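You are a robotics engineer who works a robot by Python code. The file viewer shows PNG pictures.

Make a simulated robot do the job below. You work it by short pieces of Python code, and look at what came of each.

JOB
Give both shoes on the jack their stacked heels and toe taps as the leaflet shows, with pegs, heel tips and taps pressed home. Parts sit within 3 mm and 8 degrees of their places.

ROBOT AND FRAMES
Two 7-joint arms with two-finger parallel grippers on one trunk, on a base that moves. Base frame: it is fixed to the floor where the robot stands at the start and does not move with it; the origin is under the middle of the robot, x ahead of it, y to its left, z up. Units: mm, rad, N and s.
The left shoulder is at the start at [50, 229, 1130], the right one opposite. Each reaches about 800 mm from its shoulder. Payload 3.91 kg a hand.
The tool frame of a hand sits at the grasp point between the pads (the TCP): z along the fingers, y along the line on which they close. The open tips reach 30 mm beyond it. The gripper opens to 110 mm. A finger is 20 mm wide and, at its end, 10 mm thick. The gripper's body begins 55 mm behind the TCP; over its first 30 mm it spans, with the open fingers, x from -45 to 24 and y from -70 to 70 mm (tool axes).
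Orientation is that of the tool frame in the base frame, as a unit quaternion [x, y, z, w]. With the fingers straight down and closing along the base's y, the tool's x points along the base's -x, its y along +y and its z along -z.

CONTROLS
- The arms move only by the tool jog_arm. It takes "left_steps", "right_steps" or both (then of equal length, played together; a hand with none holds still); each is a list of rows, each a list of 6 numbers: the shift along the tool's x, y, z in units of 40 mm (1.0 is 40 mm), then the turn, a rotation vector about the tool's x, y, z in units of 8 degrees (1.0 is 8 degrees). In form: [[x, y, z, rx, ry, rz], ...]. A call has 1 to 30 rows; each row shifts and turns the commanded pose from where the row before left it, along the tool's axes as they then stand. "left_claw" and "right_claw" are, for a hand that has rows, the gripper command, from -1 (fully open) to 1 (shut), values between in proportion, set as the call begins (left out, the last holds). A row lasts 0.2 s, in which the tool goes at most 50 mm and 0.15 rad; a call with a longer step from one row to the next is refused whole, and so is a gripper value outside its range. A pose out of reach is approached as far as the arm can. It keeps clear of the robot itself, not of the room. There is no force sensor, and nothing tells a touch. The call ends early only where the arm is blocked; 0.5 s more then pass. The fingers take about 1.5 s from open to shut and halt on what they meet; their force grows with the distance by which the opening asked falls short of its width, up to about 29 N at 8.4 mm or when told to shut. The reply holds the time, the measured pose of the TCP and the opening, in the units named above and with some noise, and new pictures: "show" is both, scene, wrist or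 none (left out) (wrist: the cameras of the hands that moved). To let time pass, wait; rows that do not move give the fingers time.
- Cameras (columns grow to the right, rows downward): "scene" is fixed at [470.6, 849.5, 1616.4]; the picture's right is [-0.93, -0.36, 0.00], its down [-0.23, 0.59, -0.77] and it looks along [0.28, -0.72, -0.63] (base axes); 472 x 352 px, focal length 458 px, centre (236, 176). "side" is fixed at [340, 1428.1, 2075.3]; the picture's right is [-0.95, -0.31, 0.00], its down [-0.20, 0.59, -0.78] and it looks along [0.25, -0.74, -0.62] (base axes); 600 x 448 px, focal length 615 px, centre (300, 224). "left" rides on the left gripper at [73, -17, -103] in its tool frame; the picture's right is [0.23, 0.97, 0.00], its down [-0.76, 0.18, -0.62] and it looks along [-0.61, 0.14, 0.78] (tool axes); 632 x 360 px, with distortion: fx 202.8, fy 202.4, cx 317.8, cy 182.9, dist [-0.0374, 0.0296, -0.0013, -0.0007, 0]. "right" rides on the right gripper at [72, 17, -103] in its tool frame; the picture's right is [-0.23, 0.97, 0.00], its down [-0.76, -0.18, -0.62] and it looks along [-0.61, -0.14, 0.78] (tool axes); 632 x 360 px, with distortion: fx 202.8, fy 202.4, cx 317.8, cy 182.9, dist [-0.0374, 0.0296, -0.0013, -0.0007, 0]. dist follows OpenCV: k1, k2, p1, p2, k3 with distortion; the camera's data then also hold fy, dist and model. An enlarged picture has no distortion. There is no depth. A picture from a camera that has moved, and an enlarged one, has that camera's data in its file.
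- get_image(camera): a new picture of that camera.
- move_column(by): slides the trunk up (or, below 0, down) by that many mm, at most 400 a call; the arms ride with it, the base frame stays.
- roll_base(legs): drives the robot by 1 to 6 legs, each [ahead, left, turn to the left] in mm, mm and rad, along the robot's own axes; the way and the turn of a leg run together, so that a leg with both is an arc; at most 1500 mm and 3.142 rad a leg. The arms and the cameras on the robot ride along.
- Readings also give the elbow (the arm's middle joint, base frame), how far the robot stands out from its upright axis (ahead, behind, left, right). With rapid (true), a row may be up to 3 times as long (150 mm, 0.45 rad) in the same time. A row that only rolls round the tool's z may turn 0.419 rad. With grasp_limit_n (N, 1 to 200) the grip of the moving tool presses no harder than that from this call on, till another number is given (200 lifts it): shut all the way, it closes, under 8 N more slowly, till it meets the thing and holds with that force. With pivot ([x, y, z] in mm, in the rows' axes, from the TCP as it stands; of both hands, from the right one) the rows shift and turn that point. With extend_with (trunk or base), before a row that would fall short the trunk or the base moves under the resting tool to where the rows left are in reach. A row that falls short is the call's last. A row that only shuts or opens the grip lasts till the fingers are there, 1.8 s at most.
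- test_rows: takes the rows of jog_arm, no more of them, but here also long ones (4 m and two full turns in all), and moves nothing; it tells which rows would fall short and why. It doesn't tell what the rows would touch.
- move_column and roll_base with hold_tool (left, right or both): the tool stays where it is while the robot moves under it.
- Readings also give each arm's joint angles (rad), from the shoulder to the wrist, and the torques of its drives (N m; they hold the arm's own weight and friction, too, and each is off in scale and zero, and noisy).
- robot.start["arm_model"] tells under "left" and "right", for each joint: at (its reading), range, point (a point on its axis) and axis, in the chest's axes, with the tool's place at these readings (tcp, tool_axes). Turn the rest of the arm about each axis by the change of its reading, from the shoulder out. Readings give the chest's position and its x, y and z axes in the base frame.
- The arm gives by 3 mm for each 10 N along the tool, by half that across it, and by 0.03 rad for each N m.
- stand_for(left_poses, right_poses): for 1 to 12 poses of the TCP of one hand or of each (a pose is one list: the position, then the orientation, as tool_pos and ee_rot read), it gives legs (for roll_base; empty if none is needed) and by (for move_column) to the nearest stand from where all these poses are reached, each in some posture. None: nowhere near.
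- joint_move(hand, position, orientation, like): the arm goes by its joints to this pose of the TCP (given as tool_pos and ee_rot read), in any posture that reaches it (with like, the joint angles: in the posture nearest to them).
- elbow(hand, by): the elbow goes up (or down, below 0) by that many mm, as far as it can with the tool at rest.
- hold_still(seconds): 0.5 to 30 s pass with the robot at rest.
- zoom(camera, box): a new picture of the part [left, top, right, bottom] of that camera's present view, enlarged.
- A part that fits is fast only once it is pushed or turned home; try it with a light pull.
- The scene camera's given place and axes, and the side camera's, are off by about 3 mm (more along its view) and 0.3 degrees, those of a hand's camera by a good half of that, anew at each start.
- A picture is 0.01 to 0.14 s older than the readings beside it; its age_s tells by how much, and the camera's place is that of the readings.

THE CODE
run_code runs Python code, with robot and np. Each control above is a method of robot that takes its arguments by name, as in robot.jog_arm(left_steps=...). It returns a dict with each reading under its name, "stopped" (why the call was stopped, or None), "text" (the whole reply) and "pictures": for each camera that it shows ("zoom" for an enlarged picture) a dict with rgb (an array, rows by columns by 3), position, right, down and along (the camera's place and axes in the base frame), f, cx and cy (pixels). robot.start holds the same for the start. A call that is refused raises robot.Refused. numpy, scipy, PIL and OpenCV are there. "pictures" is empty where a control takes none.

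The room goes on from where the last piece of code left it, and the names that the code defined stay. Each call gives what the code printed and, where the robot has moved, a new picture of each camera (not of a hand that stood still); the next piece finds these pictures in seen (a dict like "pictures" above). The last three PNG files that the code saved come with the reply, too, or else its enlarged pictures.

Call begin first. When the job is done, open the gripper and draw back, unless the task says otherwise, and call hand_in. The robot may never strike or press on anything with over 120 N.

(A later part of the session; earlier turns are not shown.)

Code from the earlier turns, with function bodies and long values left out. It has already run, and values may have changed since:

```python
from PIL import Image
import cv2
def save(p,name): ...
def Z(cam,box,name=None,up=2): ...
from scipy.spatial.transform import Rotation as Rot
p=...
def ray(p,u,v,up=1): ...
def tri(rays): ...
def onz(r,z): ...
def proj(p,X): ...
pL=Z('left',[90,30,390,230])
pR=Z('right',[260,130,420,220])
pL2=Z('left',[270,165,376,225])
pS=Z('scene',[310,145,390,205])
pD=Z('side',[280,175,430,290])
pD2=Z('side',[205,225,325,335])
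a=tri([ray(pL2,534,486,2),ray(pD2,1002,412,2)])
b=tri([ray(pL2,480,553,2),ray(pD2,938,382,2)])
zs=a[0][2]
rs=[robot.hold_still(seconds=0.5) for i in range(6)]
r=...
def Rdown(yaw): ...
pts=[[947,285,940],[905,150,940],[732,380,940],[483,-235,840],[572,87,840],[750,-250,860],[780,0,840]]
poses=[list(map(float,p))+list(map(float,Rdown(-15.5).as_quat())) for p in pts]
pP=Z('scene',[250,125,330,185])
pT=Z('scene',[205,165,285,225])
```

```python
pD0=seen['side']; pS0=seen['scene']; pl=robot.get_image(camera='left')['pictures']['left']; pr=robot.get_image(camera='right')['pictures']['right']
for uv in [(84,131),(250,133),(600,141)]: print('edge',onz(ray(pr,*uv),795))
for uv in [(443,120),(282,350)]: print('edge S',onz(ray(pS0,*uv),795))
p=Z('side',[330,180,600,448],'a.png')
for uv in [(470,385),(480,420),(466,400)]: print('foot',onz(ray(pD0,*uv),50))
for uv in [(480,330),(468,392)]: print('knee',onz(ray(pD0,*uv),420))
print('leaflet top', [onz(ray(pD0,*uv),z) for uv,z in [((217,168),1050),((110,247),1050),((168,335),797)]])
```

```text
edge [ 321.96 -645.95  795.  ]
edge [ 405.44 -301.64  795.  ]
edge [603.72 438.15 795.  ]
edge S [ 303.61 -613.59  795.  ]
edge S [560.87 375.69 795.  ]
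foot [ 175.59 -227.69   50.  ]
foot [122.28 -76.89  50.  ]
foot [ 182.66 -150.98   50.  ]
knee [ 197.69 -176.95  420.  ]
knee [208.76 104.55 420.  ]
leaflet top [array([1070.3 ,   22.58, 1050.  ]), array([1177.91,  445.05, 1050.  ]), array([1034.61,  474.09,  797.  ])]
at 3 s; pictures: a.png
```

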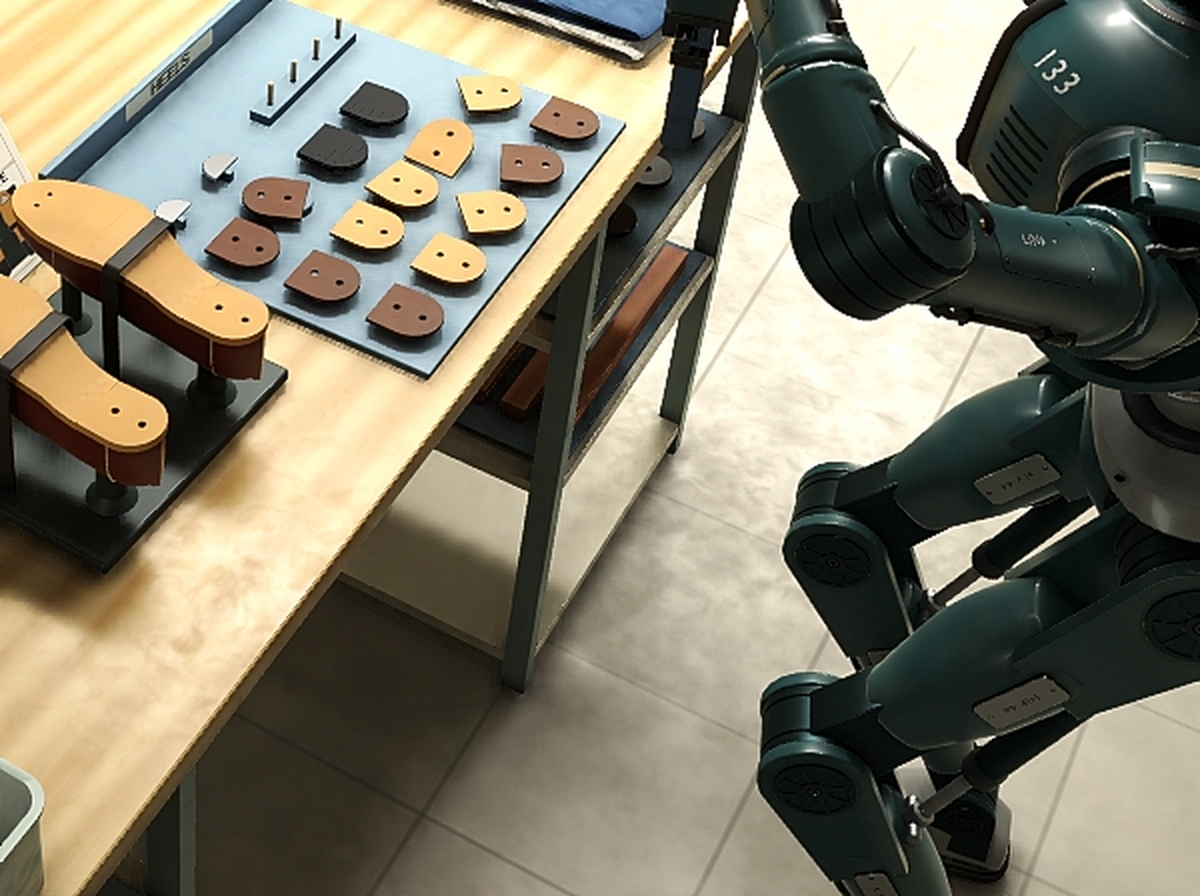

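```python
last=rs[-1]
def pose(h='left',r=None):
    r=r or last
    return np.array(r[h+'_tool_pos'],float),Rot.from_quat(r[h+'_ee_rot'])
def mkrows(p0,R0,p1,R1,step=30,astep=6.0,nmin=1):
    rv=(R0.inv()*R1).as_rotvec()
    n=int(max(nmin,np.ceil(np.linalg.norm(p1-p0)/step),np.ceil(np.degrees(np.linalg.norm(rv))/astep)))
    rows=[]
    for i in range(n):
        Ri=R0*Rot.from_rotvec(rv*i/n)
        rows.append([float(x) for x in np.r_[Ri.inv().apply((p1-p0)/n)/40,np.degrees(rv/n)/8]])
    return rows
def jog(rows,h='left',claw=None,**kw):
    global last
    for i in range(0,len(rows),30):
        a={h+'_steps':rows[i:i+30]}
        if claw is not None: a[h+'_claw']=float(claw)
        last=robot.jog_arm(**a,**kw)
        if last['stopped']: print('STOPPED',last['stopped']); break
    return last
def st(h='left'):
    p,R=pose(h); print(h,p,np.array(last[h+'_ee_rot']).tolist(),'w',last[h+'_grip_width'],'q',last[h+'_joint angles'],'elb',last[h+'_elbow'],'chest',last['chest position'])
p,R=pose('right')
jog(mkrows(p,R,np.array([260,-370,1105.]),R),'right'); st('right')
TH=np.radians(-15)
def T2B(u,v): return np.array([u*np.cos(TH)-v*np.sin(TH),u*np.sin(TH)+v*np.cos(TH)])
def B2T(p): return np.array([p[0]*np.cos(TH)+p[1]*np.sin(TH),-p[0]*np.sin(TH)+p[1]*np.cos(TH)]+list(p[2:]))
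g=T2B(165,170); print(g)
last=robot.roll_base(legs=[[0,0,float(np.radians(-70))]])
x,y,hd=last['robot x, y, heading']; print(x,y,hd,last['stopped'])
d=g-np.array([x,y]); c,s=np.cos(hd),np.sin(hd)
last=robot.roll_base(legs=[[float(c*d[0]+s*d[1]),float(-s*d[0]+c*d[1]),0]])
print(last['text'])
```

```text
right [ 262.1 -351.3 1106.3] [0.0, 1.0, 0.0, 0.0] w 110.0 q [2.742, 1.522, -2.094, 2.265, -1.084, 2.019, -2.3] elb [71.4, -536.8, 1156.9] chest [-0.4, -0.5, 1131.5]
[203.38 121.5 ]
0.0 -0.2 -1.072 stopped in leg 1: the robot was blocked (the scanner: something stands in an arm's way); the commanded pose is now the measured one
t: 16.2
left_tool_pos: [536.3, -125.6, 1206.2]
left_ee_rot: [0.509, 0.861, 0.0, -0.001]
left_grip_width: 109.6
left_joint angles: [2.217, 0.724, -1.525, 1.735, 2.155, -1.932, 1.134]
left_joint torques: [9.72, -2.79, 5.84, -2.85, -0.06, -0.07, 0.03]
left_elbow: [687.5, 107.1, 1283.7]
right_tool_pos: [18.9, -278.4, 1104.8]
right_ee_rot: [0.51, 0.86, 0.0, 0.0]
right_grip_width: 110.0
right_joint angles: [2.742, 1.524, -2.093, 2.265, -1.084, 2.019, -2.299]
right_joint torques: [4.25, -8.8, 4.59, -3.52, -0.06, -0.03, -0.16]
right_elbow: [-237.1, -198.1, 1157.0]
trunk travel left (down, up): [-351.0, 152.0]
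robot x, y, heading: [199.2, 120.7, -1.068]
stands out: [423.0, 295.0, 482.0, 601.0]
chest position: [199.7, 121.1, 1131.9]
chest axes: [[0.4798, -0.8774, 0.0], [0.8774, 0.4798, -0.0003], [0.0003, 0.0001, 1.0]]
at 16 s; pictures: scene, right, left, side
```

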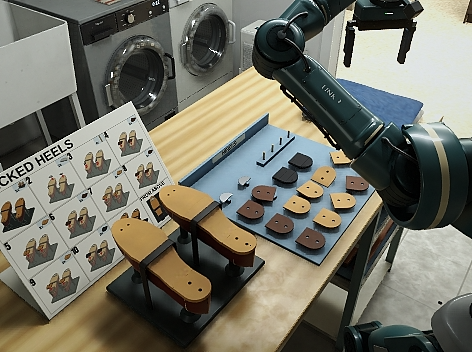

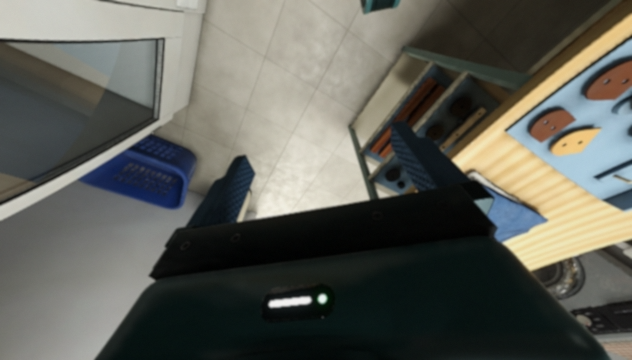

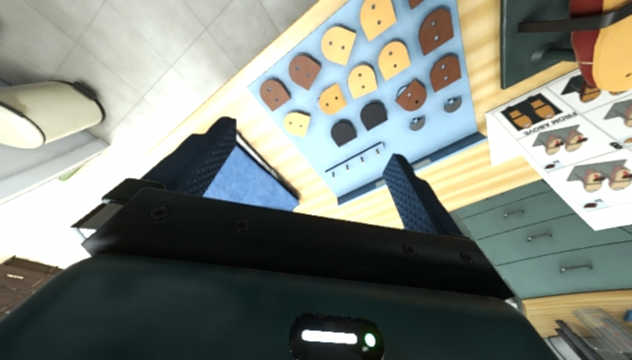

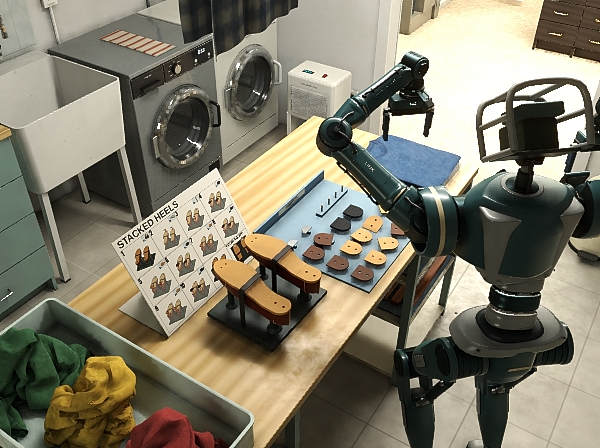

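```python
def cam(h='left'):
    return robot.get_image(camera=h)['pictures'][h]
def camR(p): 
    M=np.c_[p['right'],p['down'],p['along']]; return Rot.from_matrix(M)
LOG=[]
def logrel():
    p,R=pose(); c=cam()
    t=R.inv().apply(c['position']-p); rr=R.inv()*camR(c)
    LOG.append((p,R,t,rr)); print('  cam in tool',t,np.degrees((LOG[0][3].inv()*rr).as_rotvec()))
logrel()
def goto(p1,R1,it=1,**kw):
    for i in range(it):
        p,R=pose()
        jog(mkrows(p,R,np.array(p1,float),R1),**kw)
    p,R=pose(); print('err',p-np.array(p1),np.degrees((R*R1.inv()).as_rotvec()))
p,R=pose()
tgt=np.array([700,100,1060.])
print(robot.test_rows(left_steps=mkrows(p,R,tgt,Rdown(-15)))['text'])
goto(tgt,Rdown(-15)); st(); logrel()
goto(tgt,Rdown(-15)); st(); logrel()
```

```text
cam in tool [  72.32  -16.91 -103.96] [0. 0. 0.]
every row is in reach
err [-31.9 -46.1  30.9] [-0.33  0.16 -9.71]
left [ 668.1   53.9 1090.9] [0.214, 0.977, -0.003, -0.001] w 109.6 q [2.231, 1.56, -1.658, 2.192, 1.939, -2.019, 1.356] elb [707.1, 317.5, 1143.4] chest [199.7, 121.2, 1131.7]
  cam in tool [  72.2   -18.54 -104.34] [0.12 0.11 0.06]
err [-32.  -46.3  31. ] [-0.21  0.14 -9.82]
left [ 668.    53.7 1091. ] [0.215, 0.977, -0.002, -0.001] w 109.6 q [2.231, 1.56, -1.658, 2.192, 1.939, -2.019, 1.358] elb [707.1, 317.5, 1143.4] chest [199.7, 121.2, 1131.7]
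  cam in tool [  72.3   -18.52 -104.24] [ 0.08  0.11 -0.05]
at 19 s; pictures: scene, left, side
```

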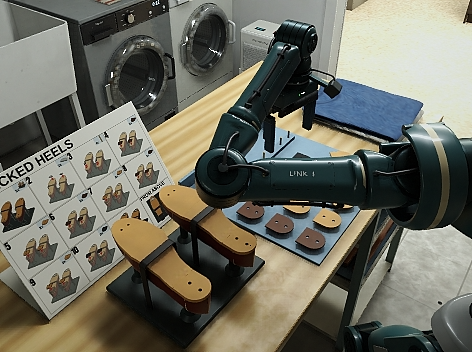

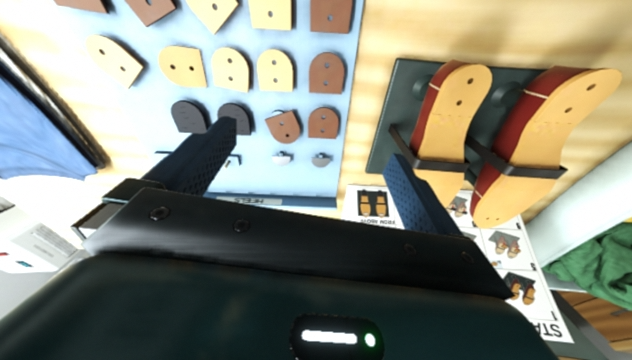

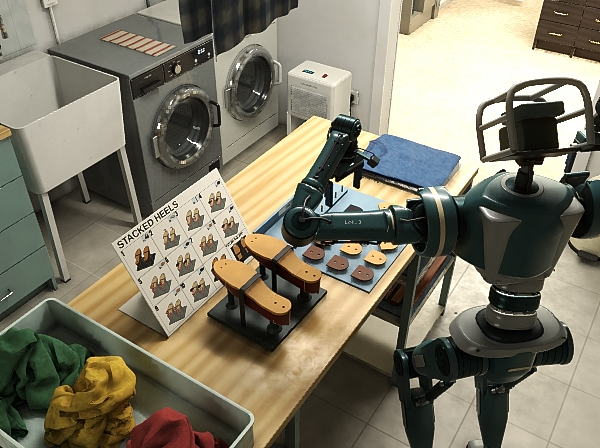

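```python
print(last['text'][:400]); print(last.keys())
last=robot.move_column(by=110,hold_tool='left'); print(last['text'])
logrel()
```

```text
t: 18.9
left_tool_pos: [668.0, 53.7, 1091.0]
left_ee_rot: [0.215, 0.977, -0.002, -0.001]
left_grip_width: 109.6
left_joint angles: [2.231, 1.56, -1.658, 2.192, 1.939, -2.019, 1.358]
left_joint torques: [4.51, -7.17, 5.68, -1.78, -0.06, -0.06, 0.05]
left_elbow: [707.1, 317.5, 1143.4]
left hand out of reach, approached as far as the arm can: row 1 (row 1: joint 6 at its end (1 is at the shoulder); s
dict_keys(['stopped', 'text', 't', 'left_tool_pos', 'left_ee_rot', 'left_grip_width', 'left_joint angles', 'left_joint torques', 'left_elbow', 'left hand out of reach, approached as far as the arm can', 'right_tool_pos', 'right_ee_rot', 'right_grip_width', 'right_joint angles', 'right_joint torques', 'right_elbow', "left joints allow a turn about the tool's z of", 'trunk travel left (down, up)', 'robot x, y, heading', 'stands out', 'chest position', 'chest axes', 'pictures'])
t: 19.4
left_tool_pos: [667.9, 53.6, 1091.1]
left_ee_rot: [0.215, 0.977, -0.002, -0.001]
left_grip_width: 109.6
left_joint angles: [2.231, 1.559, -1.658, 2.192, 1.939, -2.019, 1.358]
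left_joint torques: [4.58, -7.01, 5.65, -1.75, -0.04, -0.05, 0.03]
left_elbow: [707.1, 317.5, 1143.4]
left hand out of reach, approached as far as the arm can: row 1
right_tool_pos: [18.9, -278.3, 1104.7]
right_ee_rot: [0.51, 0.86, 0.0, 0.0]
right_grip_width: 110.0
right_joint angles: [2.742, 1.522, -2.093, 2.265, -1.084, 2.019, -2.299]
right_joint torques: [4.37, -9.18, 4.41, -3.49, -0.1, 0.02, -0.1]
right_elbow: [-237.3, -198.7, 1154.0]
trunk travel left (down, up): [-351.0, 152.0]
robot x, y, heading: [199.4, 120.9, -1.068]
stands out: [336.0, 295.0, 601.0, 601.0]
chest position: [199.7, 121.2, 1131.7]
chest axes: [[0.4798, -0.8774, 0.0], [0.8774, 0.4798, 0.0], [0.0, 0.0, 1.0]]
  cam in tool [  72.21  -18.48 -104.24] [ 0.08  0.1  -0.06]
at 19 s; pictures: scene, side
```

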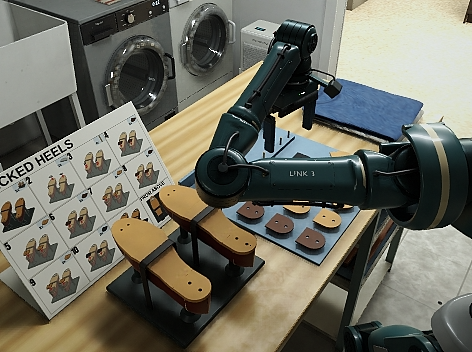

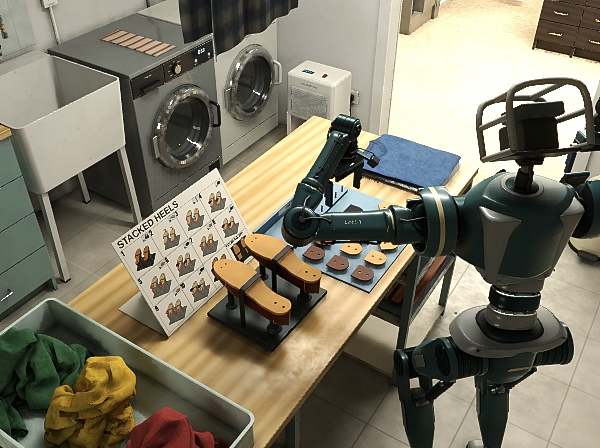

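```python
def jog(rows,h='left',claw=None,**kw):
    global last
    for i in range(0,len(rows),30):
        a={h+'_steps':rows[i:i+30]}
        if claw is not None: a[h+'_claw']=float(claw)
        last=robot.jog_arm(**a,**kw)
        bad=[k for k in last if 'out of reach' in k]
        if last['stopped'] or bad:
            print('STOPPED',last['stopped'],[(k,last[k]) for k in bad]); return False
    return True
last=robot.move_column(by=100); st(); logrel()
last=robot.elbow(hand='left',by=120); print(last['text'][:600]); st(); logrel()
```

```text
left [ 667.4   53.1 1191. ] [0.215, 0.977, -0.002, -0.001] w 109.6 q [2.281, 1.559, -1.709, 2.19, 1.939, -2.018, 1.356] elb [706.7, 316.0, 1242.6] chest [201.3, 121.4, 1230.4]
  cam in tool [  71.87  -17.78 -104.45] [0.21 0.2  0.01]
t: 21.6
left_tool_pos: [667.4, 53.2, 1191.5]
left_ee_rot: [0.215, 0.977, -0.002, -0.001]
left_grip_width: 109.6
left_joint angles: [2.283, 1.557, -1.709, 2.19, 1.941, -2.019, 1.356]
left_joint torques: [4.56, -7.41, 5.65, -1.79, -0.06, -0.04, 0.04]
left_elbow: [706.7, 316.0, 1242.6]
left hand out of reach, approached as far as the arm can: row 1
right_tool_pos: [19.4, -276.6, 1205.8]
right_ee_rot: [0.511, 0.86, 0.002, 0.001]
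right_grip_width: 110.0
right_joint angles: [2.775, 1.52, -2.128, 2.264, -1.084, 2.018, -2.3]
right_joint torques: [4.53, -9.74, 4.3, -3.49, -0.07, 0.0, -0.13]
right_elbow
left [ 667.4   53.2 1191.5] [0.215, 0.977, -0.002, -0.001] w 109.6 q [2.283, 1.557, -1.709, 2.19, 1.941, -2.019, 1.356] elb [706.7, 316.0, 1242.6] chest [201.2, 121.5, 1230.4]
  cam in tool [  71.87  -17.78 -104.35] [ 0.18  0.19 -0.03]
at 22 s; pictures: scene, right, left, side
```

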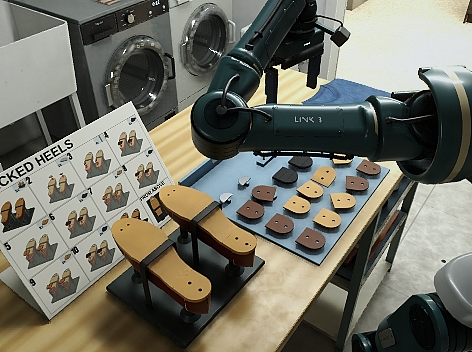

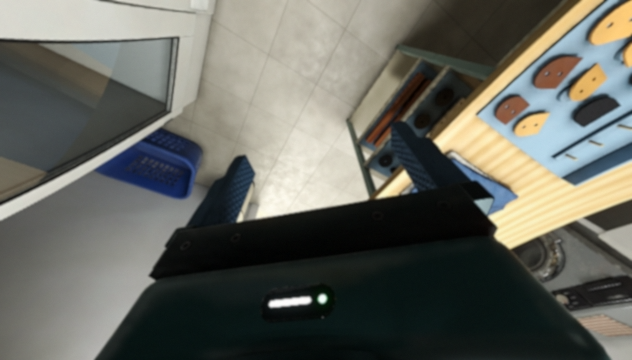

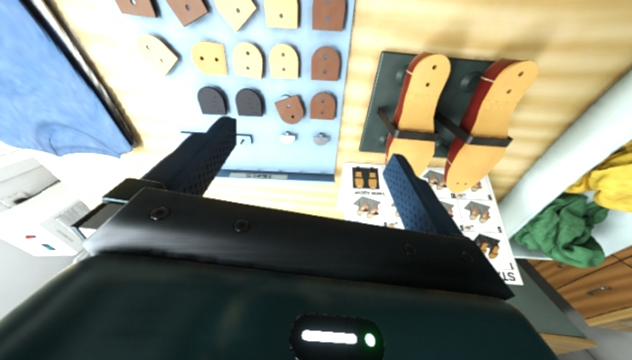

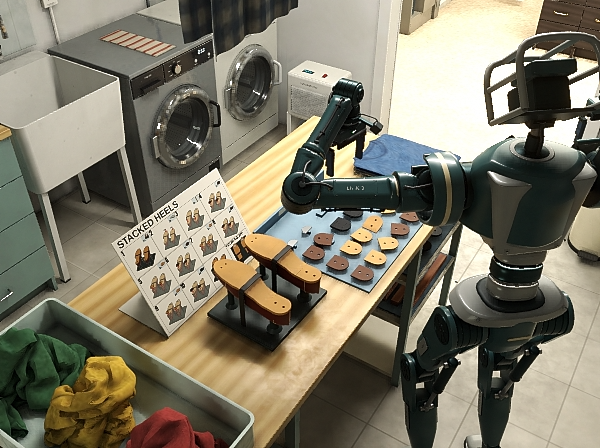

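```python
p,R=pose()
goto(p+[0,0,-100],R); st(); logrel()
goto([700,100,1040],Rdown(-15)); st(); logrel()
goto([700,100,1040],Rdown(-15)); st(); logrel()
```

```text
err [-2.   0.2 -0.8] [ 0.11 -0.02 -0.  ]
left [ 665.4   53.4 1090.7] [0.215, 0.977, -0.001, -0.001] w 109.6 q [2.066, 1.688, -1.836, 2.323, 1.689, -1.77, 1.293] elb [694.2, 346.5, 1215.4] chest [201.2, 121.6, 1230.4]
  cam in tool [  71.49  -18.25 -103.55] [ 0.17  0.07 -0.08]
err [ 2.2 -1.6  0.9] [-0.24 -0.08 -0.17]
left [ 702.2   98.4 1040.9] [0.132, 0.991, -0.002, 0.001] w 109.6 q [1.96, 1.894, -1.885, 2.29, 1.517, -1.689, 1.218] elb [653.4, 395.4, 1194.3] chest [201.2, 121.5, 1230.4]
  cam in tool [  73.29  -17.63 -102.32] [ 0.14  0.1  -0.05]
err [-0.3  1.5  0.3] [ 0.34 -0.04  0.41]
left [ 699.7  101.5 1040.3] [0.127, 0.992, 0.003, 0.0] w 109.6 q [1.957, 1.897, -1.881, 2.297, 1.518, -1.698, 1.232] elb [654.5, 394.1, 1194.1] chest [201.1, 121.6, 1230.4]
  cam in tool [  72.83  -18.42 -103.86] [ 0.32  0.02 -0.03]
at 24 s; pictures: scene, left, side
```

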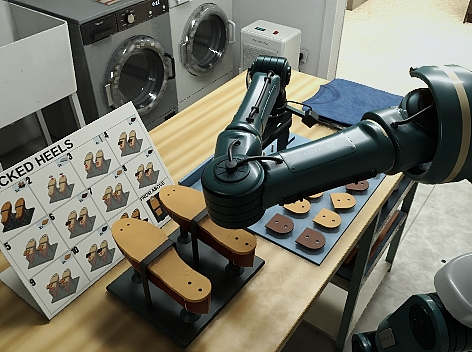

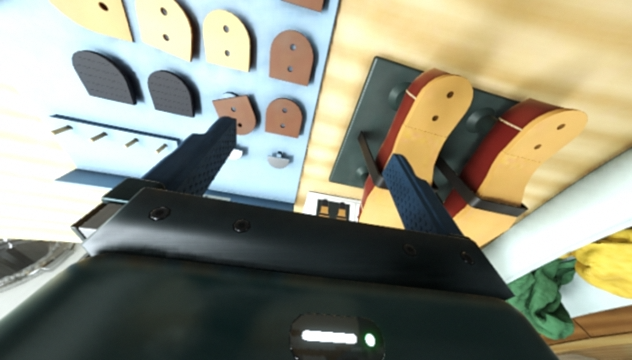

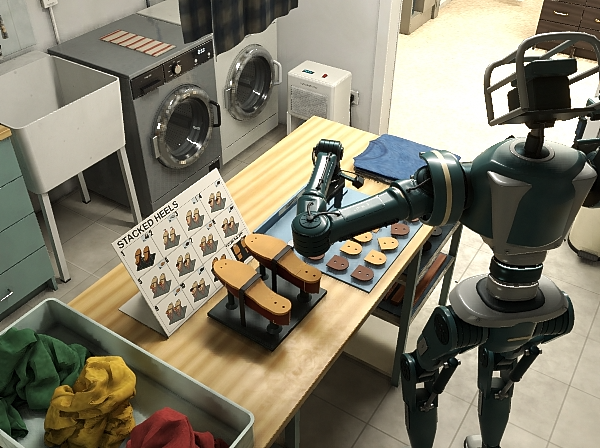

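```python
from scipy.optimize import least_squares
from scipy import ndimage as ndi
U=np.array([np.cos(TH),np.sin(TH),0]); V=np.array([-np.sin(TH),np.cos(TH),0]); W=np.array([0,0,1.])
def P(u,v,z): return u*U+v*V+z*W
def projN(p,X):
    v=np.asarray(X,float)-p['position']; z=v@p['along']; x=v@p['right']/z; y=v@p['down']/z
    if 'dist' in p:
        k1,k2,p1,p2,k3=p['dist']; r2=x*x+y*y; s=1+k1*r2+k2*r2*r2
        x,y=x*s+2*p1*x*y+p2*(r2+2*x*x), y*s+p1*(r2+2*y*y)+2*p2*x*y
        return np.stack([p['cx']+p['f']*x,p['cy']+p['fy']*y],-1)
    return np.stack([p['cx']+p['f']*x,p['cy']+p['f']*y],-1)
SZ={'left':(632,360),'right':(632,360),'scene':(472,352),'side':(600,448)}
def zoomat(c,X,k=6,full=None,name=None,up=2):
    full=full or cam(c); uv=projN(full,X); w,h=SZ[c]; bw,bh=w/k,h/k
    l=float(np.clip(uv[0]-bw/2,0,w-bw)); t=float(np.clip(uv[1]-bh/2,0,h-bh))
    return Z(c,[l,t,l+bw,t+bh],name,up)
def sample(p,X):
    uv=projN(p,X)
    return cv2.remap(p['rgb'].astype(np.float32),(uv[...,0]-0.5).astype(np.float32),(uv[...,1]-0.5).astype(np.float32),cv2.INTER_CUBIC,borderValue=(255,0,255))
def ortho(p,C,hw=40,hh=None,res=0.1,a=None,b=None,grid=10):
    # top view: up = +u, left = +v
    a=U if a is None else a; b=V if b is None else b; hh=hh or hw
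    ys=np.arange(-hh,hh+1e-6,res); xs=np.arange(-hw,hw+1e-6,res)
    X=np.asarray(C)[None,None]-ys[:,None,None]*a-xs[None,:,None]*b
    im=np.clip(sample(p,X),0,255).astype(np.uint8)
    if grid:
        for i in np.arange(-(hh//grid),hh//grid+1):
            for j in np.arange(-(hw//grid),hw//grid+1):
                cv2.drawMarker(im,(int(round((hw+j*grid)/res)),int(round((hh+i*grid)/res))),(255,0,0) if i==0 and j==0 else (0,200,0),cv2.MARKER_CROSS,9 if i or j else 21,1)
    return im
goto(P(600,420,990),Rdown(-15)); st()
f=cam()
p=zoomat('left',[705,237,912.5],4,f,'a.png')
save(ortho(p,[705,237,912.5],45),'b.png')
Z('left',[200,90,440,225],'c.png')
```

```text
err [-0.96  2.5   0.4 ] [ 0.    0.   -0.06]
left [687.3 252.9 990.4] [0.131, 0.991, 0.0, 0.0] w 109.6 q [1.719, 2.471, -1.81, 2.342, 1.386, -1.545, 0.693] elb [499.8, 487.1, 1189.8] chest [201.2, 121.0, 1229.2]
at 26 s; pictures: scene, left, side, a.png, b.png, c.png
```

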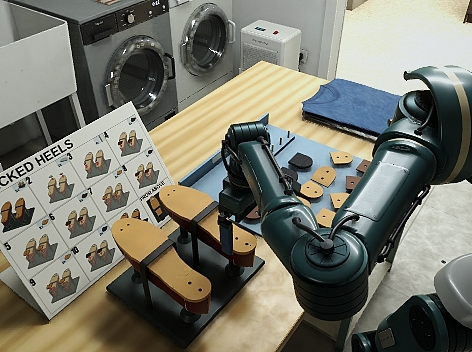

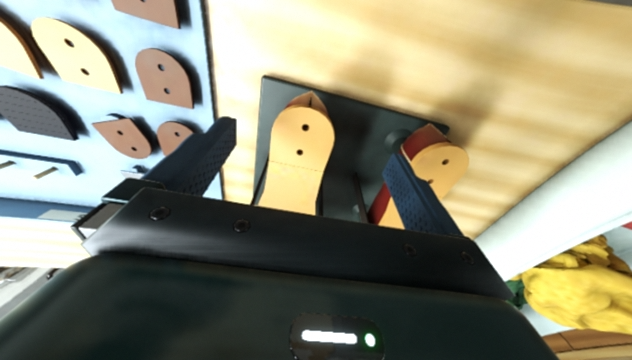

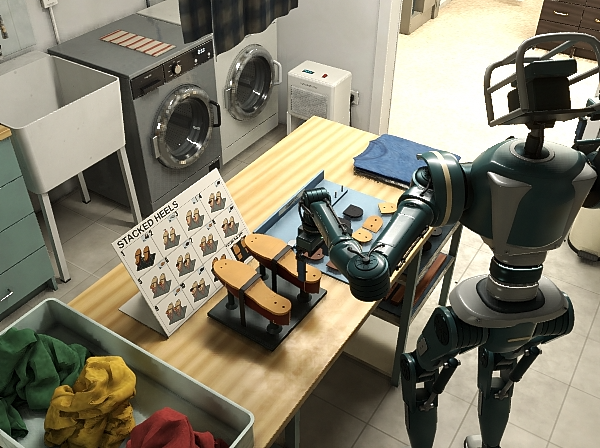

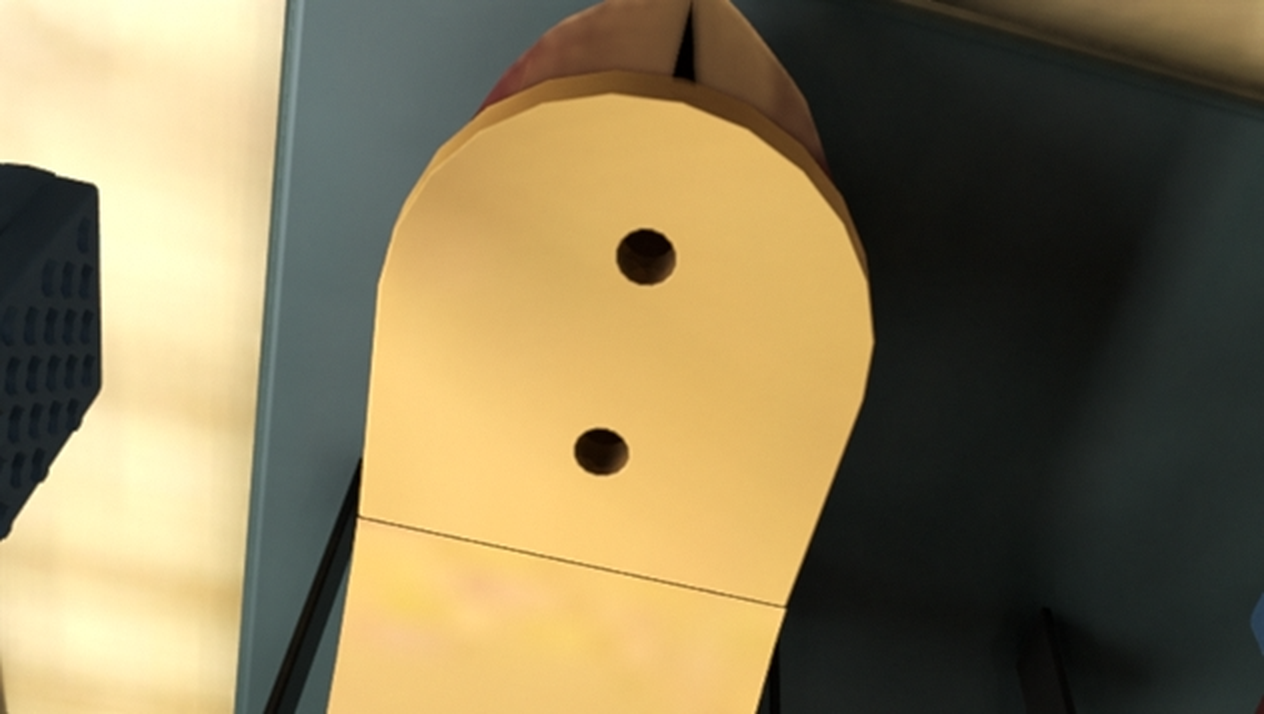

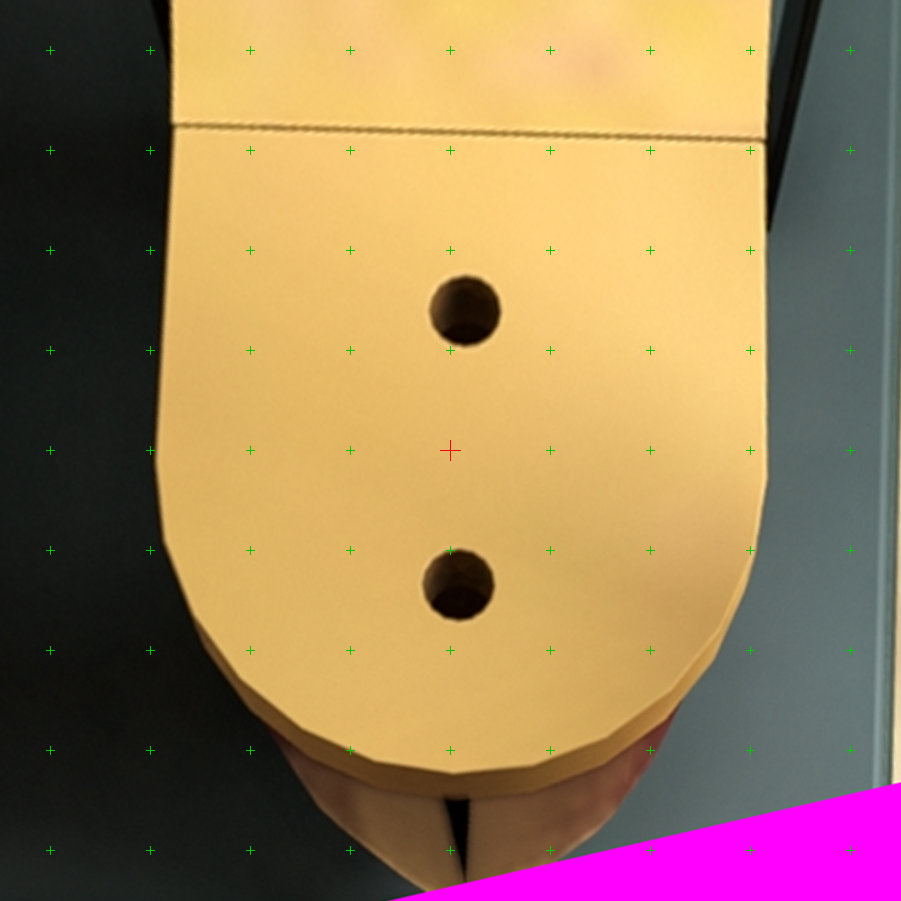

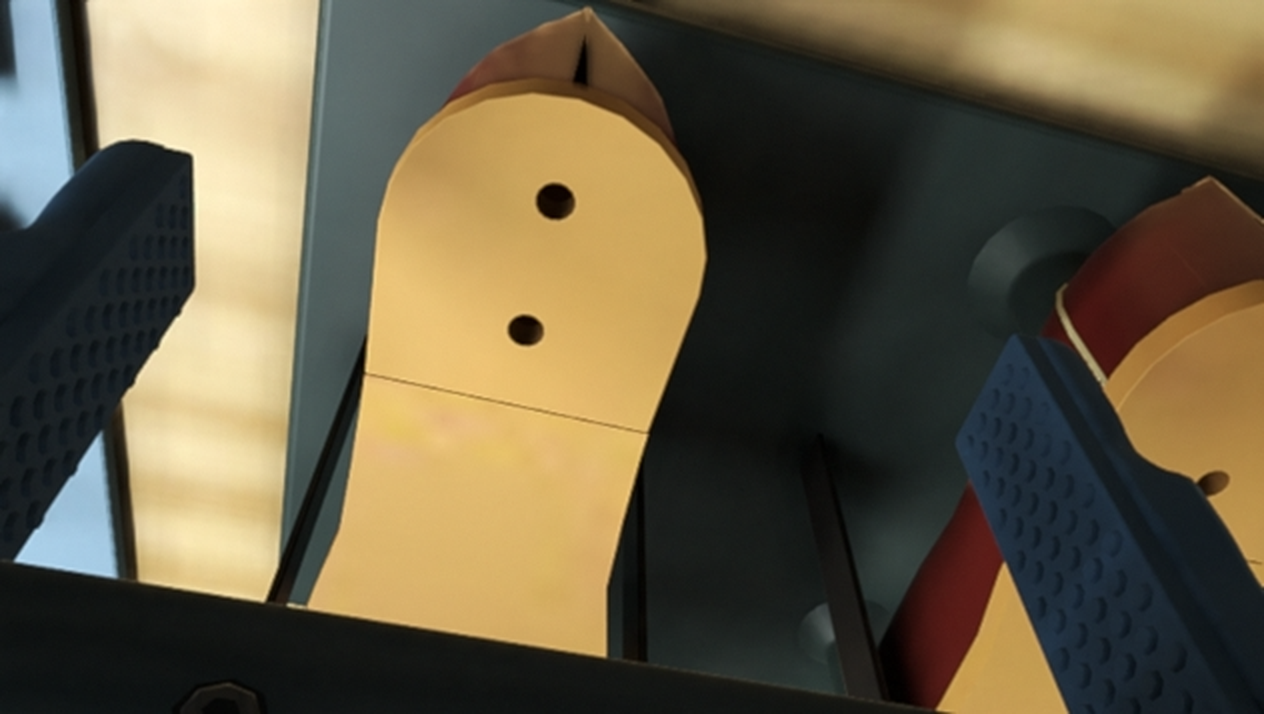

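```python
pz=Z('side',[330,180,600,448])
print('shelf leg',B2T(onz(ray(pz,513,688,2),0)))
goto(P(660,330,1040),Rdown(-15))
def base_to(u,v,hrel,hold='left'):
    global last
    x,y,hd=last['robot x, y, heading']; g=T2B(u,v)
    dh=TH+np.radians(hrel)-hd
    d=g-np.array([x,y]); c,s=np.cos(hd+dh),np.sin(hd+dh)
    legs=[]
    if abs(dh)>0.01: legs.append([0,0,float(dh)])
    legs.append([float(c*d[0]+s*d[1]),float(-s*d[0]+c*d[1]),0])
    kw={'hold_tool':hold} if hold else {}
    last=robot.roll_base(legs=legs,**kw)
    x,y,hd=last['robot x, y, heading']; print('base',B2T([x,y]),np.degrees(hd-TH),last['stopped'],[(k,last[k]) for k in last if 'out of reach' in k]); st()
base_to(205,170,-10)
```

```text
shelf leg [491.68 -42.83   0.  ]
err [ 0.98 -2.03 -1.1 ] [-0.18  0.37 -0.06]
base [202.67 171.29] -10.38203032429547 None []
left [ 723.5  146.1 1038.8] [0.131, 0.991, -0.004, -0.001] w 109.6 q [1.733, 0.977, -1.768, 1.972, 1.634, -1.471, 1.159] elb [662.2, 442.0, 1258.5] chest [243.5, 111.6, 1227.9]
at 34 s; pictures: scene, right, left, side, 072_zoom.png
```

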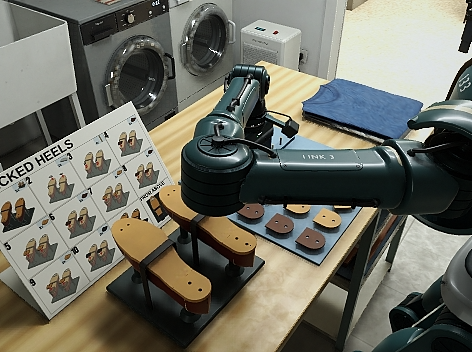

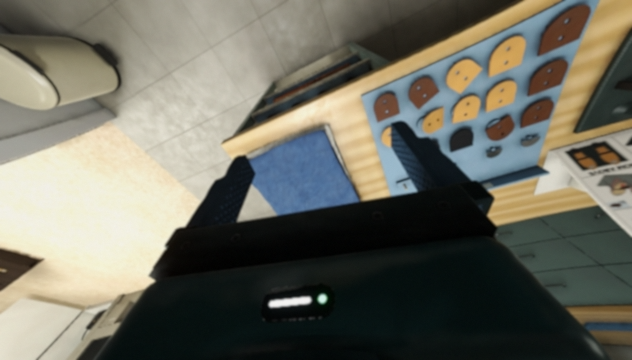

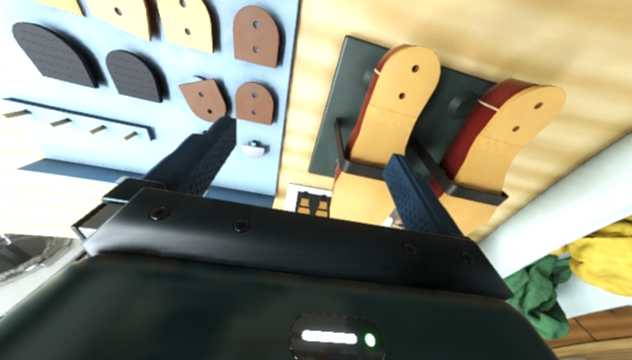

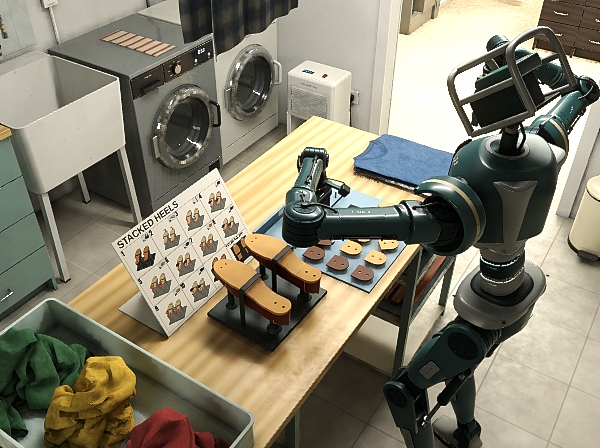

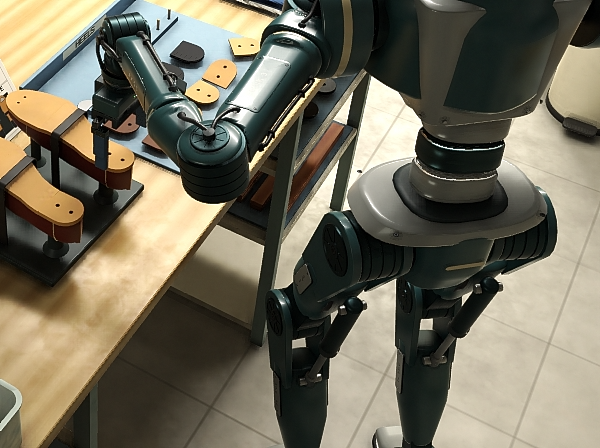

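```python
def fitcircle(xy,r0=None,thr=0.15):
    c=xy.mean(0); r=np.linalg.norm(xy-c,axis=1).mean()
    if r0 is None:
        s=least_squares(lambda q:np.linalg.norm(xy-q[:2],axis=1)-q[2],[c[0],c[1],r],loss='cauchy',f_scale=thr/2); q=s.x
    else:
        s=least_squares(lambda q:np.linalg.norm(xy-q[:2],axis=1)-r0,c,loss='cauchy',f_scale=thr/2); q=np.r_[s.x,r0]
    e=np.abs(np.linalg.norm(xy-q[:2],axis=1)-q[2])
    return q,(e<thr).mean()
def hole(p,X0,r=3.5,hw=10,a=None,b=None,dbg=None,frac=0.3):
    a=U if a is None else a; b=V if b is None else b; X0=np.array(X0,float)
    res=0.1; g=np.arange(-hw,hw+1e-6,res)
    im=sample(p,X0+g[:,None,None]*a+g[None,:,None]*b)
    im=cv2.GaussianBlur(im,(0,0),1.0)
    valid=~((im[...,0]>250)&(im[...,1]<30)&(im[...,2]>250))
    if valid.mean()<0.3: return None
    col=np.median(im[valid],0)
    d=np.linalg.norm(im-col,axis=-1)/np.linalg.norm(col)
    m=ndi.binary_fill_holes(ndi.binary_closing(d>frac,iterations=3))
    lab,n=ndi.label(m); best=None
    for i in range(1,n+1):
        mm=lab==i; A=mm.sum()*res*res
        if not(0.45*np.pi*r*r<A<1.7*np.pi*r*r): continue
        c=np.array(ndi.center_of_mass(mm))*res-hw
        if best is None or np.linalg.norm(c)<np.linalg.norm(best): best=c
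    if best is None: return None
    c=best; rr=r
    for it,win in enumerate([1.2,0.6]):
        an=np.linspace(0,2*np.pi,60,endpoint=False); t=np.arange(rr-win-0.2,rr+win+0.2,0.04)
        XY=c+t[None,:,None]*np.stack([np.cos(an),np.sin(an)],-1)[:,None]
        pr=sample(p,X0+XY[...,:1]*a+XY[...,1:]*b)
        oc=np.median(pr[:,-3:].reshape(-1,3),0)
        dd=np.linalg.norm(pr-oc,axis=-1)
        gr=-ndi.gaussian_filter1d(dd,2.5,axis=1,order=1)
        k=np.argmax(gr[:,4:-4],1)+4
        xy=XY[np.arange(len(an)),k]
        q,inl=fitcircle(xy); c=q[:2]; rr=q[2]
        if not(0.5*r<rr<1.5*r): return None
    X=X0+c[0]*a+c[1]*b
    d=camR(p).inv().apply(X-p['position'])
    return dict(X=X,r=rr,inl=inl,n=d[:2]/d[2])
FE={'Rb':[691.5,240,912.5],'Rf':[718,232,912.5],'Lb':[732,380,912.5],'Lf':[757,372.5,912.5],'Db':[571.8,87.3,813],'Df':[597.8,80.3,813]}
def visible(f,X):
    u,v=projN(f,X); 
    if not(8<u<624 and 8<v<185+ (u-150)*0.14): return False
    return True
OBS=[]
def observe(names):
    f=cam(); o={'tool':pose(),'cam':(f['position'],camR(f)),'f':{},'q':last['left_joint angles'],'chest':(last['chest position'],last['chest axes'])}
    for n in names:
        if not visible(f,FE[n]): continue
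        h=hole(zoomat('left',FE[n],6,f),FE[n])
        if h and h['inl']>0.7: o['f'][n]=h
    OBS.append(o); print(len(OBS)-1,B2T(o['tool'][0]),' | '.join('%s %s r%.2f'%(n,B2T(h['X'])[:2],h['r']) for n,h in o['f'].items()))
for (u,v,z,yaw) in [(600,420,990,-15),(601,420,990,-15),(602,420,990,-15),(602,421,990,-15),(602,422,990,-15),(600,420,990,-15),(570,480,1000,-15),(650,490,1010,-15),(560,330,1020,-15),(560,330,1020,-45),(600,480,1020,20),(600,420,965,-15),(600,560,965,-15)]:
    goto(P(u,v,z),Rdown(yaw)); last=robot.hold_still(seconds=0.5); observe(FE)
save(cam(),'a.png')
```

```text
err [-1.26  0.2   1.4 ] [ 0.08 -0.24 -0.06]
0 [598.83 419.9  991.6 ] Rb [603.7  409.41] r3.52 | Rf [630.93 408.77] r3.52 | Lb [607.16 560.49] r3.51
err [ 1.37 -0.64  0.2 ] [-0.08  0.24 -0.29]
1 [602.62 419.67 990.1 ] Rb [605.08 408.8 ] r3.53 | Rf [632.34 408.12] r3.52 | Lb [608.77 560.33] r3.53 | Lf [636.09 559.63] r3.52
err [ 0.51 -0.48  0.1 ] [-0.08  0.24 -0.17]
2 [602.62 419.67 990.1 ] Rb [605.08 408.87] r3.53 | Rf [632.34 408.21] r3.52 | Lb [608.77 560.39] r3.53 | Lf [636.09 559.71] r3.52
err [-0.85 -0.35 -0.3 ] [-0.01 -0.11  0.41]
3 [601.17 420.42 989.7 ] Rb [604.47 409.28] r3.54 | Rf [631.81 408.6 ] r3.53 | Lb [608.23 561.23] r3.54
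err [0.09 0.69 0.1 ] [ 0.08 -0.24 -0.17]
4 [601.91 422.69 990.1 ] Rb [603.41 408.9 ] r3.53 | Rf [630.68 408.21] r3.52 | Lb [607.22 560.28] r3.52 | Lf [634.5  559.55] r3.50
err [ 1.64  1.2  -1.8 ] [ 0.08 -0.24 -0.06]
5 [601.34 421.71 988.4 ] Rb [604.49 409.67] r3.53 | Rf [631.79 409.03] r3.53 | Lb [608.1  561.22] r3.53 | Lf [635.42 560.53] r3.52
err [-2.01 -0.72 -0.5 ] [-0.2   0.26 -0.06]
6 [568.34 478.81 999.5 ] Rb [606.62 406.66] r3.53 | Rf [633.91 406.03] r3.53 | Lb [610.25 557.88] r3.51 | Lf [637.59 557.21] r3.51 | Df [552.16 222.71] r3.71
err [-0.97  0.93  2.  ] [0.14 0.21 0.41]
7 [ 648.6   490.69 1011.9 ] Rb [601.41 407.1 ] r3.52 | Rf [628.5  406.45] r3.51 | Lb [605.08 557.21] r3.50 | Lf [632.19 556.56] r3.50
err [ 2.37  1.48 -0.3 ] [0.14 0.21 0.05]
8 [ 562.34  332.37 1019.5 ] Rb [606.42 413.62] r3.48 | Rf [633.55 412.95] r3.48 | Lb [610.16 564.15] r3.47 | Lf [637.26 563.44] r3.47 | Db [525.03 230.29] r3.65 | Df [552.25 230.61] r3.64
err [-1.83 -2.52  0.5 ] [ 0.02 -0.26 -0.28]
9 [ 558.76  327.17 1020.4 ] Rb [606.06 413.66] r3.50 | Rf [633.17 412.96] r3.49 | Lb [609.76 564.16] r3.49 | Lf [636.98 563.5 ] r3.48 | Db [524.58 230.19] r3.66 | Df [551.8  230.44] r3.62
err [0.21 2.85 0.4 ] [-0.34 -0.06 -0.19]
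10 [ 599.64  482.54 1020.2 ] Rb [603.74 408.1 ] r3.51 | Rf [630.78 407.43] r3.51 | Lb [607.39 558.18] r3.49 | Lf [634.44 557.47] r3.49
err [ 0.94 -2.1  -2.  ] [ 0.1  -0.13  0.18]
11 [601.11 418.33 964.5 ] Rb [605.92 410.16] r3.58 | Rf [633.39 409.5 ] r3.55 | Lb [609.61 562.98] r3.55 | Lf [637.18 562.32] r3.55
err [-0.79 -1.63 -0.9 ] [-0.13 -0.1   0.3 ]
12 [599.32 557.93 962.5 ] Rb [605.26 401.31] r3.62 | Rf [632.84 400.66] r3.61 | Lb [609.14 554.26] r3.59 | Lf [636.81 553.58] r3.58
at 56 s; pictures: scene, left, side, a.png
```

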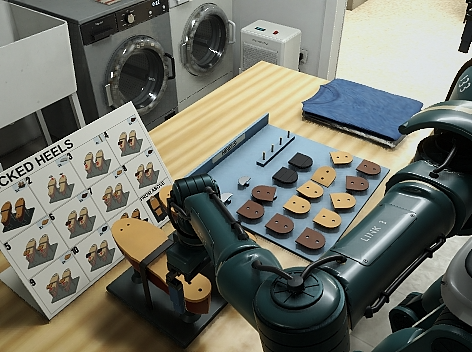

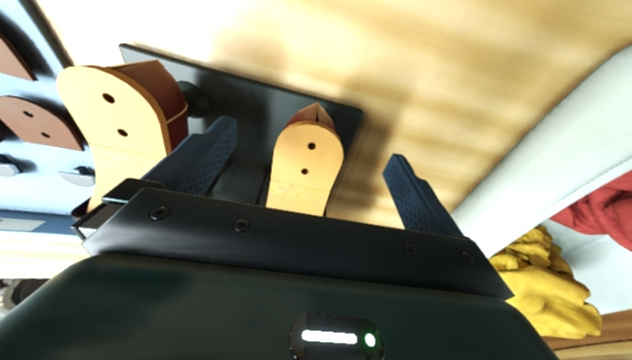

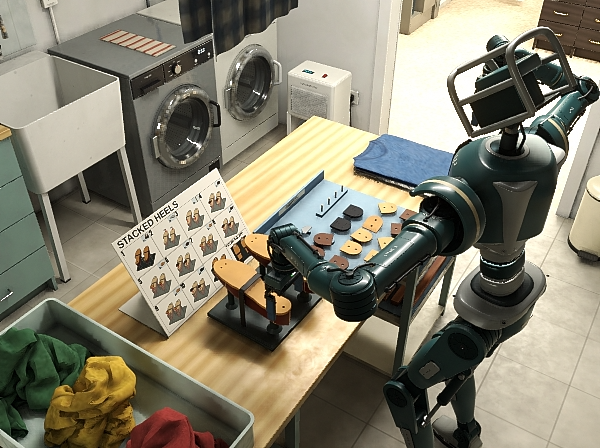

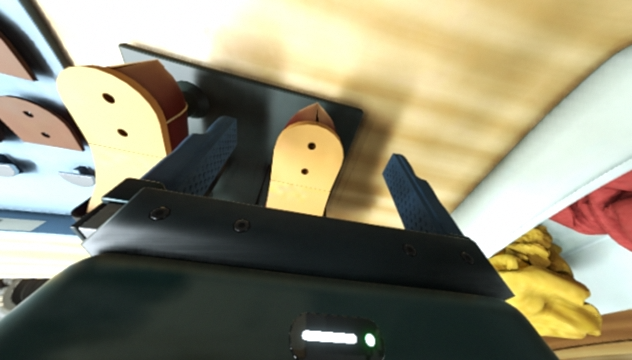

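```python
def bundle(OBS,FE,verbose=True):
    names=[n for n in FE if sum(n in o['f'] for o in OBS)>=2]
    N=len(OBS); t0=np.array([73,-17,-103.]); Rm0=LOG[0][3]
    def unpack(x):
        pts=x[:3*len(names)].reshape(-1,3); k=3*len(names)
        return pts,x[k:k+3],x[k+3:k+6],x[k+6:k+9],x[k+9:k+12],x[k+12:].reshape(N,6)
    def res(x,split=False):
        pts,dt,dr,dt2,dr2,ps=unpack(x); A=[];B=[];C=[]
        for o,d in zip(OBS,ps):
            c=o['cam'][0]+d[:3]; Rc=Rot.from_rotvec(d[3:])*o['cam'][1]   # true camera
            for n,h in o['f'].items():
                if n in names:
                    v=Rc.inv().apply(pts[names.index(n)]-c); A.append((v[:2]/v[2]-h['n'])/0.0003)
            # true tool from true camera
            Rt=Rc*(Rm0*Rot.from_rotvec(dr)).inv(); pt=c-Rt.apply(t0+dt)
            B.append(np.r_[o['tool'][0]-pt,(o['tool'][1]*Rt.inv()).as_rotvec()])
            Rc2=Rt*Rm0*Rot.from_rotvec(dr2); c2=pt+Rt.apply(t0+dt2)
            C.append(np.r_[o['cam'][0]-c2,(o['cam'][1]*Rc2.inv()).as_rotvec()])
        if split: return np.array(A),np.array(B),np.array(C)
        return np.r_[np.ravel(A),np.ravel(np.array(B)/([0.5]*3+[0.0015]*3)),np.ravel(np.array(C)/([0.5]*3+[0.0015]*3)),(dt-dt2)/2.0,(dr-dr2)/0.004]
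    x0=np.r_[np.ravel([FE[n] for n in names]),np.zeros(12+6*N)]
    s=least_squares(res,x0,x_scale='jac'); pts,dt,dr,dt2,dr2,ps=unpack(s.x)
    cov=np.linalg.inv(s.jac.T@s.jac); sd=unpack(np.sqrt(np.diag(cov)))
    A,B,C=res(s.x,True)
    if verbose:
        for n,p,e in zip(names,pts,sd[0]): print(n,B2T(p),e)
        print('true mount',t0+dt,sd[1],np.degrees(dr),np.degrees(sd[2]),'given',t0+dt2,np.degrees(dr2))
        print('pix rms',A.std()*0.0003*1217)
        for b,c in zip(B,C): print(b[:3],np.degrees(b[3:]),'|',c[:3],np.degrees(c[3:]))
    return dict(zip(names,pts)),t0+dt,Rm0*Rot.from_rotvec(dr),t0+dt2,Rm0*Rot.from_rotvec(dr2),ps
out=bundle(OBS,FE)
pts=out[0]
print(np.linalg.norm(pts['Rb']-pts['Rf']),np.linalg.norm(pts['Lb']-pts['Lf']),np.linalg.norm(pts['Db']-pts['Df']),np.linalg.norm(pts['Rb']-pts['Lb']))
```

```text
Rb [602.12 411.35 921.38] [0.55 0.55 2.03]
Rf [628.06 410.79 921.3 ] [0.58 0.57 2.04]
Lb [605.2  555.05 921.23] [0.59 0.57 2.06]
Lf [631.13 554.48 921.2 ] [0.62 0.59 2.06]
Db [524.65 236.05 827.45] [0.68 0.85 2.6 ]
Df [550.5  236.51 827.77] [0.69 0.73 2.19]
true mount [  70.92  -15.58 -103.1 ] [0.57 0.59 2.01] [ 0.21  0.05 -0.22] [0.1 0.1 0.1] given [  72.48  -17.86 -103.35] [ 0.13  0.04 -0.04]
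pix rms 0.06475029131572212
[-0.7   0.58 -0.35] [-0.01 -0.04  0.06] | [-0.49 -0.02 -0.14] [-0.02  0.12  0.05]
[ 0.12 -0.26  0.22] [-0.03 -0.02 -0.05] | [ 0.28 -0.83  0.03] [-0.03 -0.01 -0.01]
[ 0.15 -0.29  0.2 ] [-0.03 -0.02 -0.05] | [ 0.3  -0.76  0.01] [-0.03 -0.01 -0.01]
[-0.35 -0.67 -0.44] [-0.07  0.05 -0.08] | [-0.41 -0.4   0.32] [ 0.05 -0.02  0.  ]
[-0.52 -0.28  0.1 ] [-0.01 -0.01  0.04] | [-0.87 -0.25 -0.04] [ 0.01  0.09 -0.04]
[ 0.48  0.84 -1.08] [-0.04 -0.03  0.04] | [-0.01  0.12  0.14] [-0.01  0.05  0.02]
[-0.25  0.22 -0.37] [-0.08  0.01  0.03] | [ 0.54 -0.11  0.26] [ 0.02 -0.02  0.02]
[-0.23 -0.26  0.84] [0.05 0.16 0.03] | [-0.39  0.56 -0.53] [-0.01 -0.08 -0.02]
[ 0.81 -0.02 -0.1 ] [ 0.03 -0.07  0.01] | [ 0.14  0.08 -0.01] [-0.03 -0.02 -0.02]
[-0.57  0.2   0.18] [-0.01 -0.07  0.08] | [0.76 0.4  0.12] [ 0.02  0.02 -0.04]
[0.67 0.34 1.17] [0.02 0.04 0.01] | [-0.57  0.06 -0.35] [ 0.01 -0.01  0.  ]
[-0.02  0.26  0.74] [-0.    0.01  0.  ] | [ 0.67  0.07 -0.32] [ 0.02 -0.05  0.03]
[ 0.38  0.09 -1.12] [ 0.1   0.01 -0.1 ] | [0.07 0.31 0.51] [ 0.05 -0.08 -0.  ]
25.945239114192766 25.934368238121547 25.86107964768066 143.73332428821428
at 56 s; pictures: none, as the robot has not moved
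```

```python
TC,RC=out[1],out[2]; TG,RG=out[3],out[4]; PTS=out[0]
goto(P(600,560,1000),Rdown(-15)); goto(P(600,720,1000),Rdown(-15))
def grip(w,**kw):
    jog([[0,0,0,0,0,0]],claw=float(np.clip(1-2*w/110,-1,1)),**kw)
    return last['left_grip_width']
def toolcam(p):
    # picture with its pose expressed in the tool frame
    q=dict(p); M=RC.as_matrix(); q['position']=TC.copy(); q['right'],q['down'],q['along']=M[:,0],M[:,1],M[:,2]; return q
FP={}
for w in [100,60,20,0]:
    grip(w); last=robot.hold_still(seconds=1); ww=last['left_grip_width']; f=toolcam(cam())
    FP[w]=(ww,[toolcam(zoomat('left',[0,s*ww/2,22],6,f)) for s in(-1,1)]); print(w,ww)
def mark(p,Xs,up=2):
    im=np.array(Image.fromarray(p['rgb']).resize((p['rgb'].shape[1]*up,p['rgb'].shape[0]*up),Image.LANCZOS))
    for X in Xs:
        u,v=projN(p,X)*up-0.5; cv2.drawMarker(im,(int(round(u)),int(round(v))),(255,0,0),cv2.MARKER_CROSS,13,1)
    return im
def gam(im,g=0.55): return (255*(im/255.)**g).astype(np.uint8)
for nm,w in zip('abc',[60,20,0]):
    ww,ps=FP[w]
    save(np.vstack([gam(mark(p,[[x,s*ww/2,z] for x in(-10,10) for z in (30,20) for s in (-1,1)])) for p in (ps if w==60 else ps[:1])]),nm+'.png')
```

```text
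err [0.11 1.47 1.7 ] [ 0.    0.   -0.17]
err [ 0.49 -1.78 -2.1 ] [-0.11  0.01 -0.17]
100 99.9
60 60.0
20 19.8
0 0.0
at 66 s; pictures: scene, left, side, a.png, b.png, c.png
```

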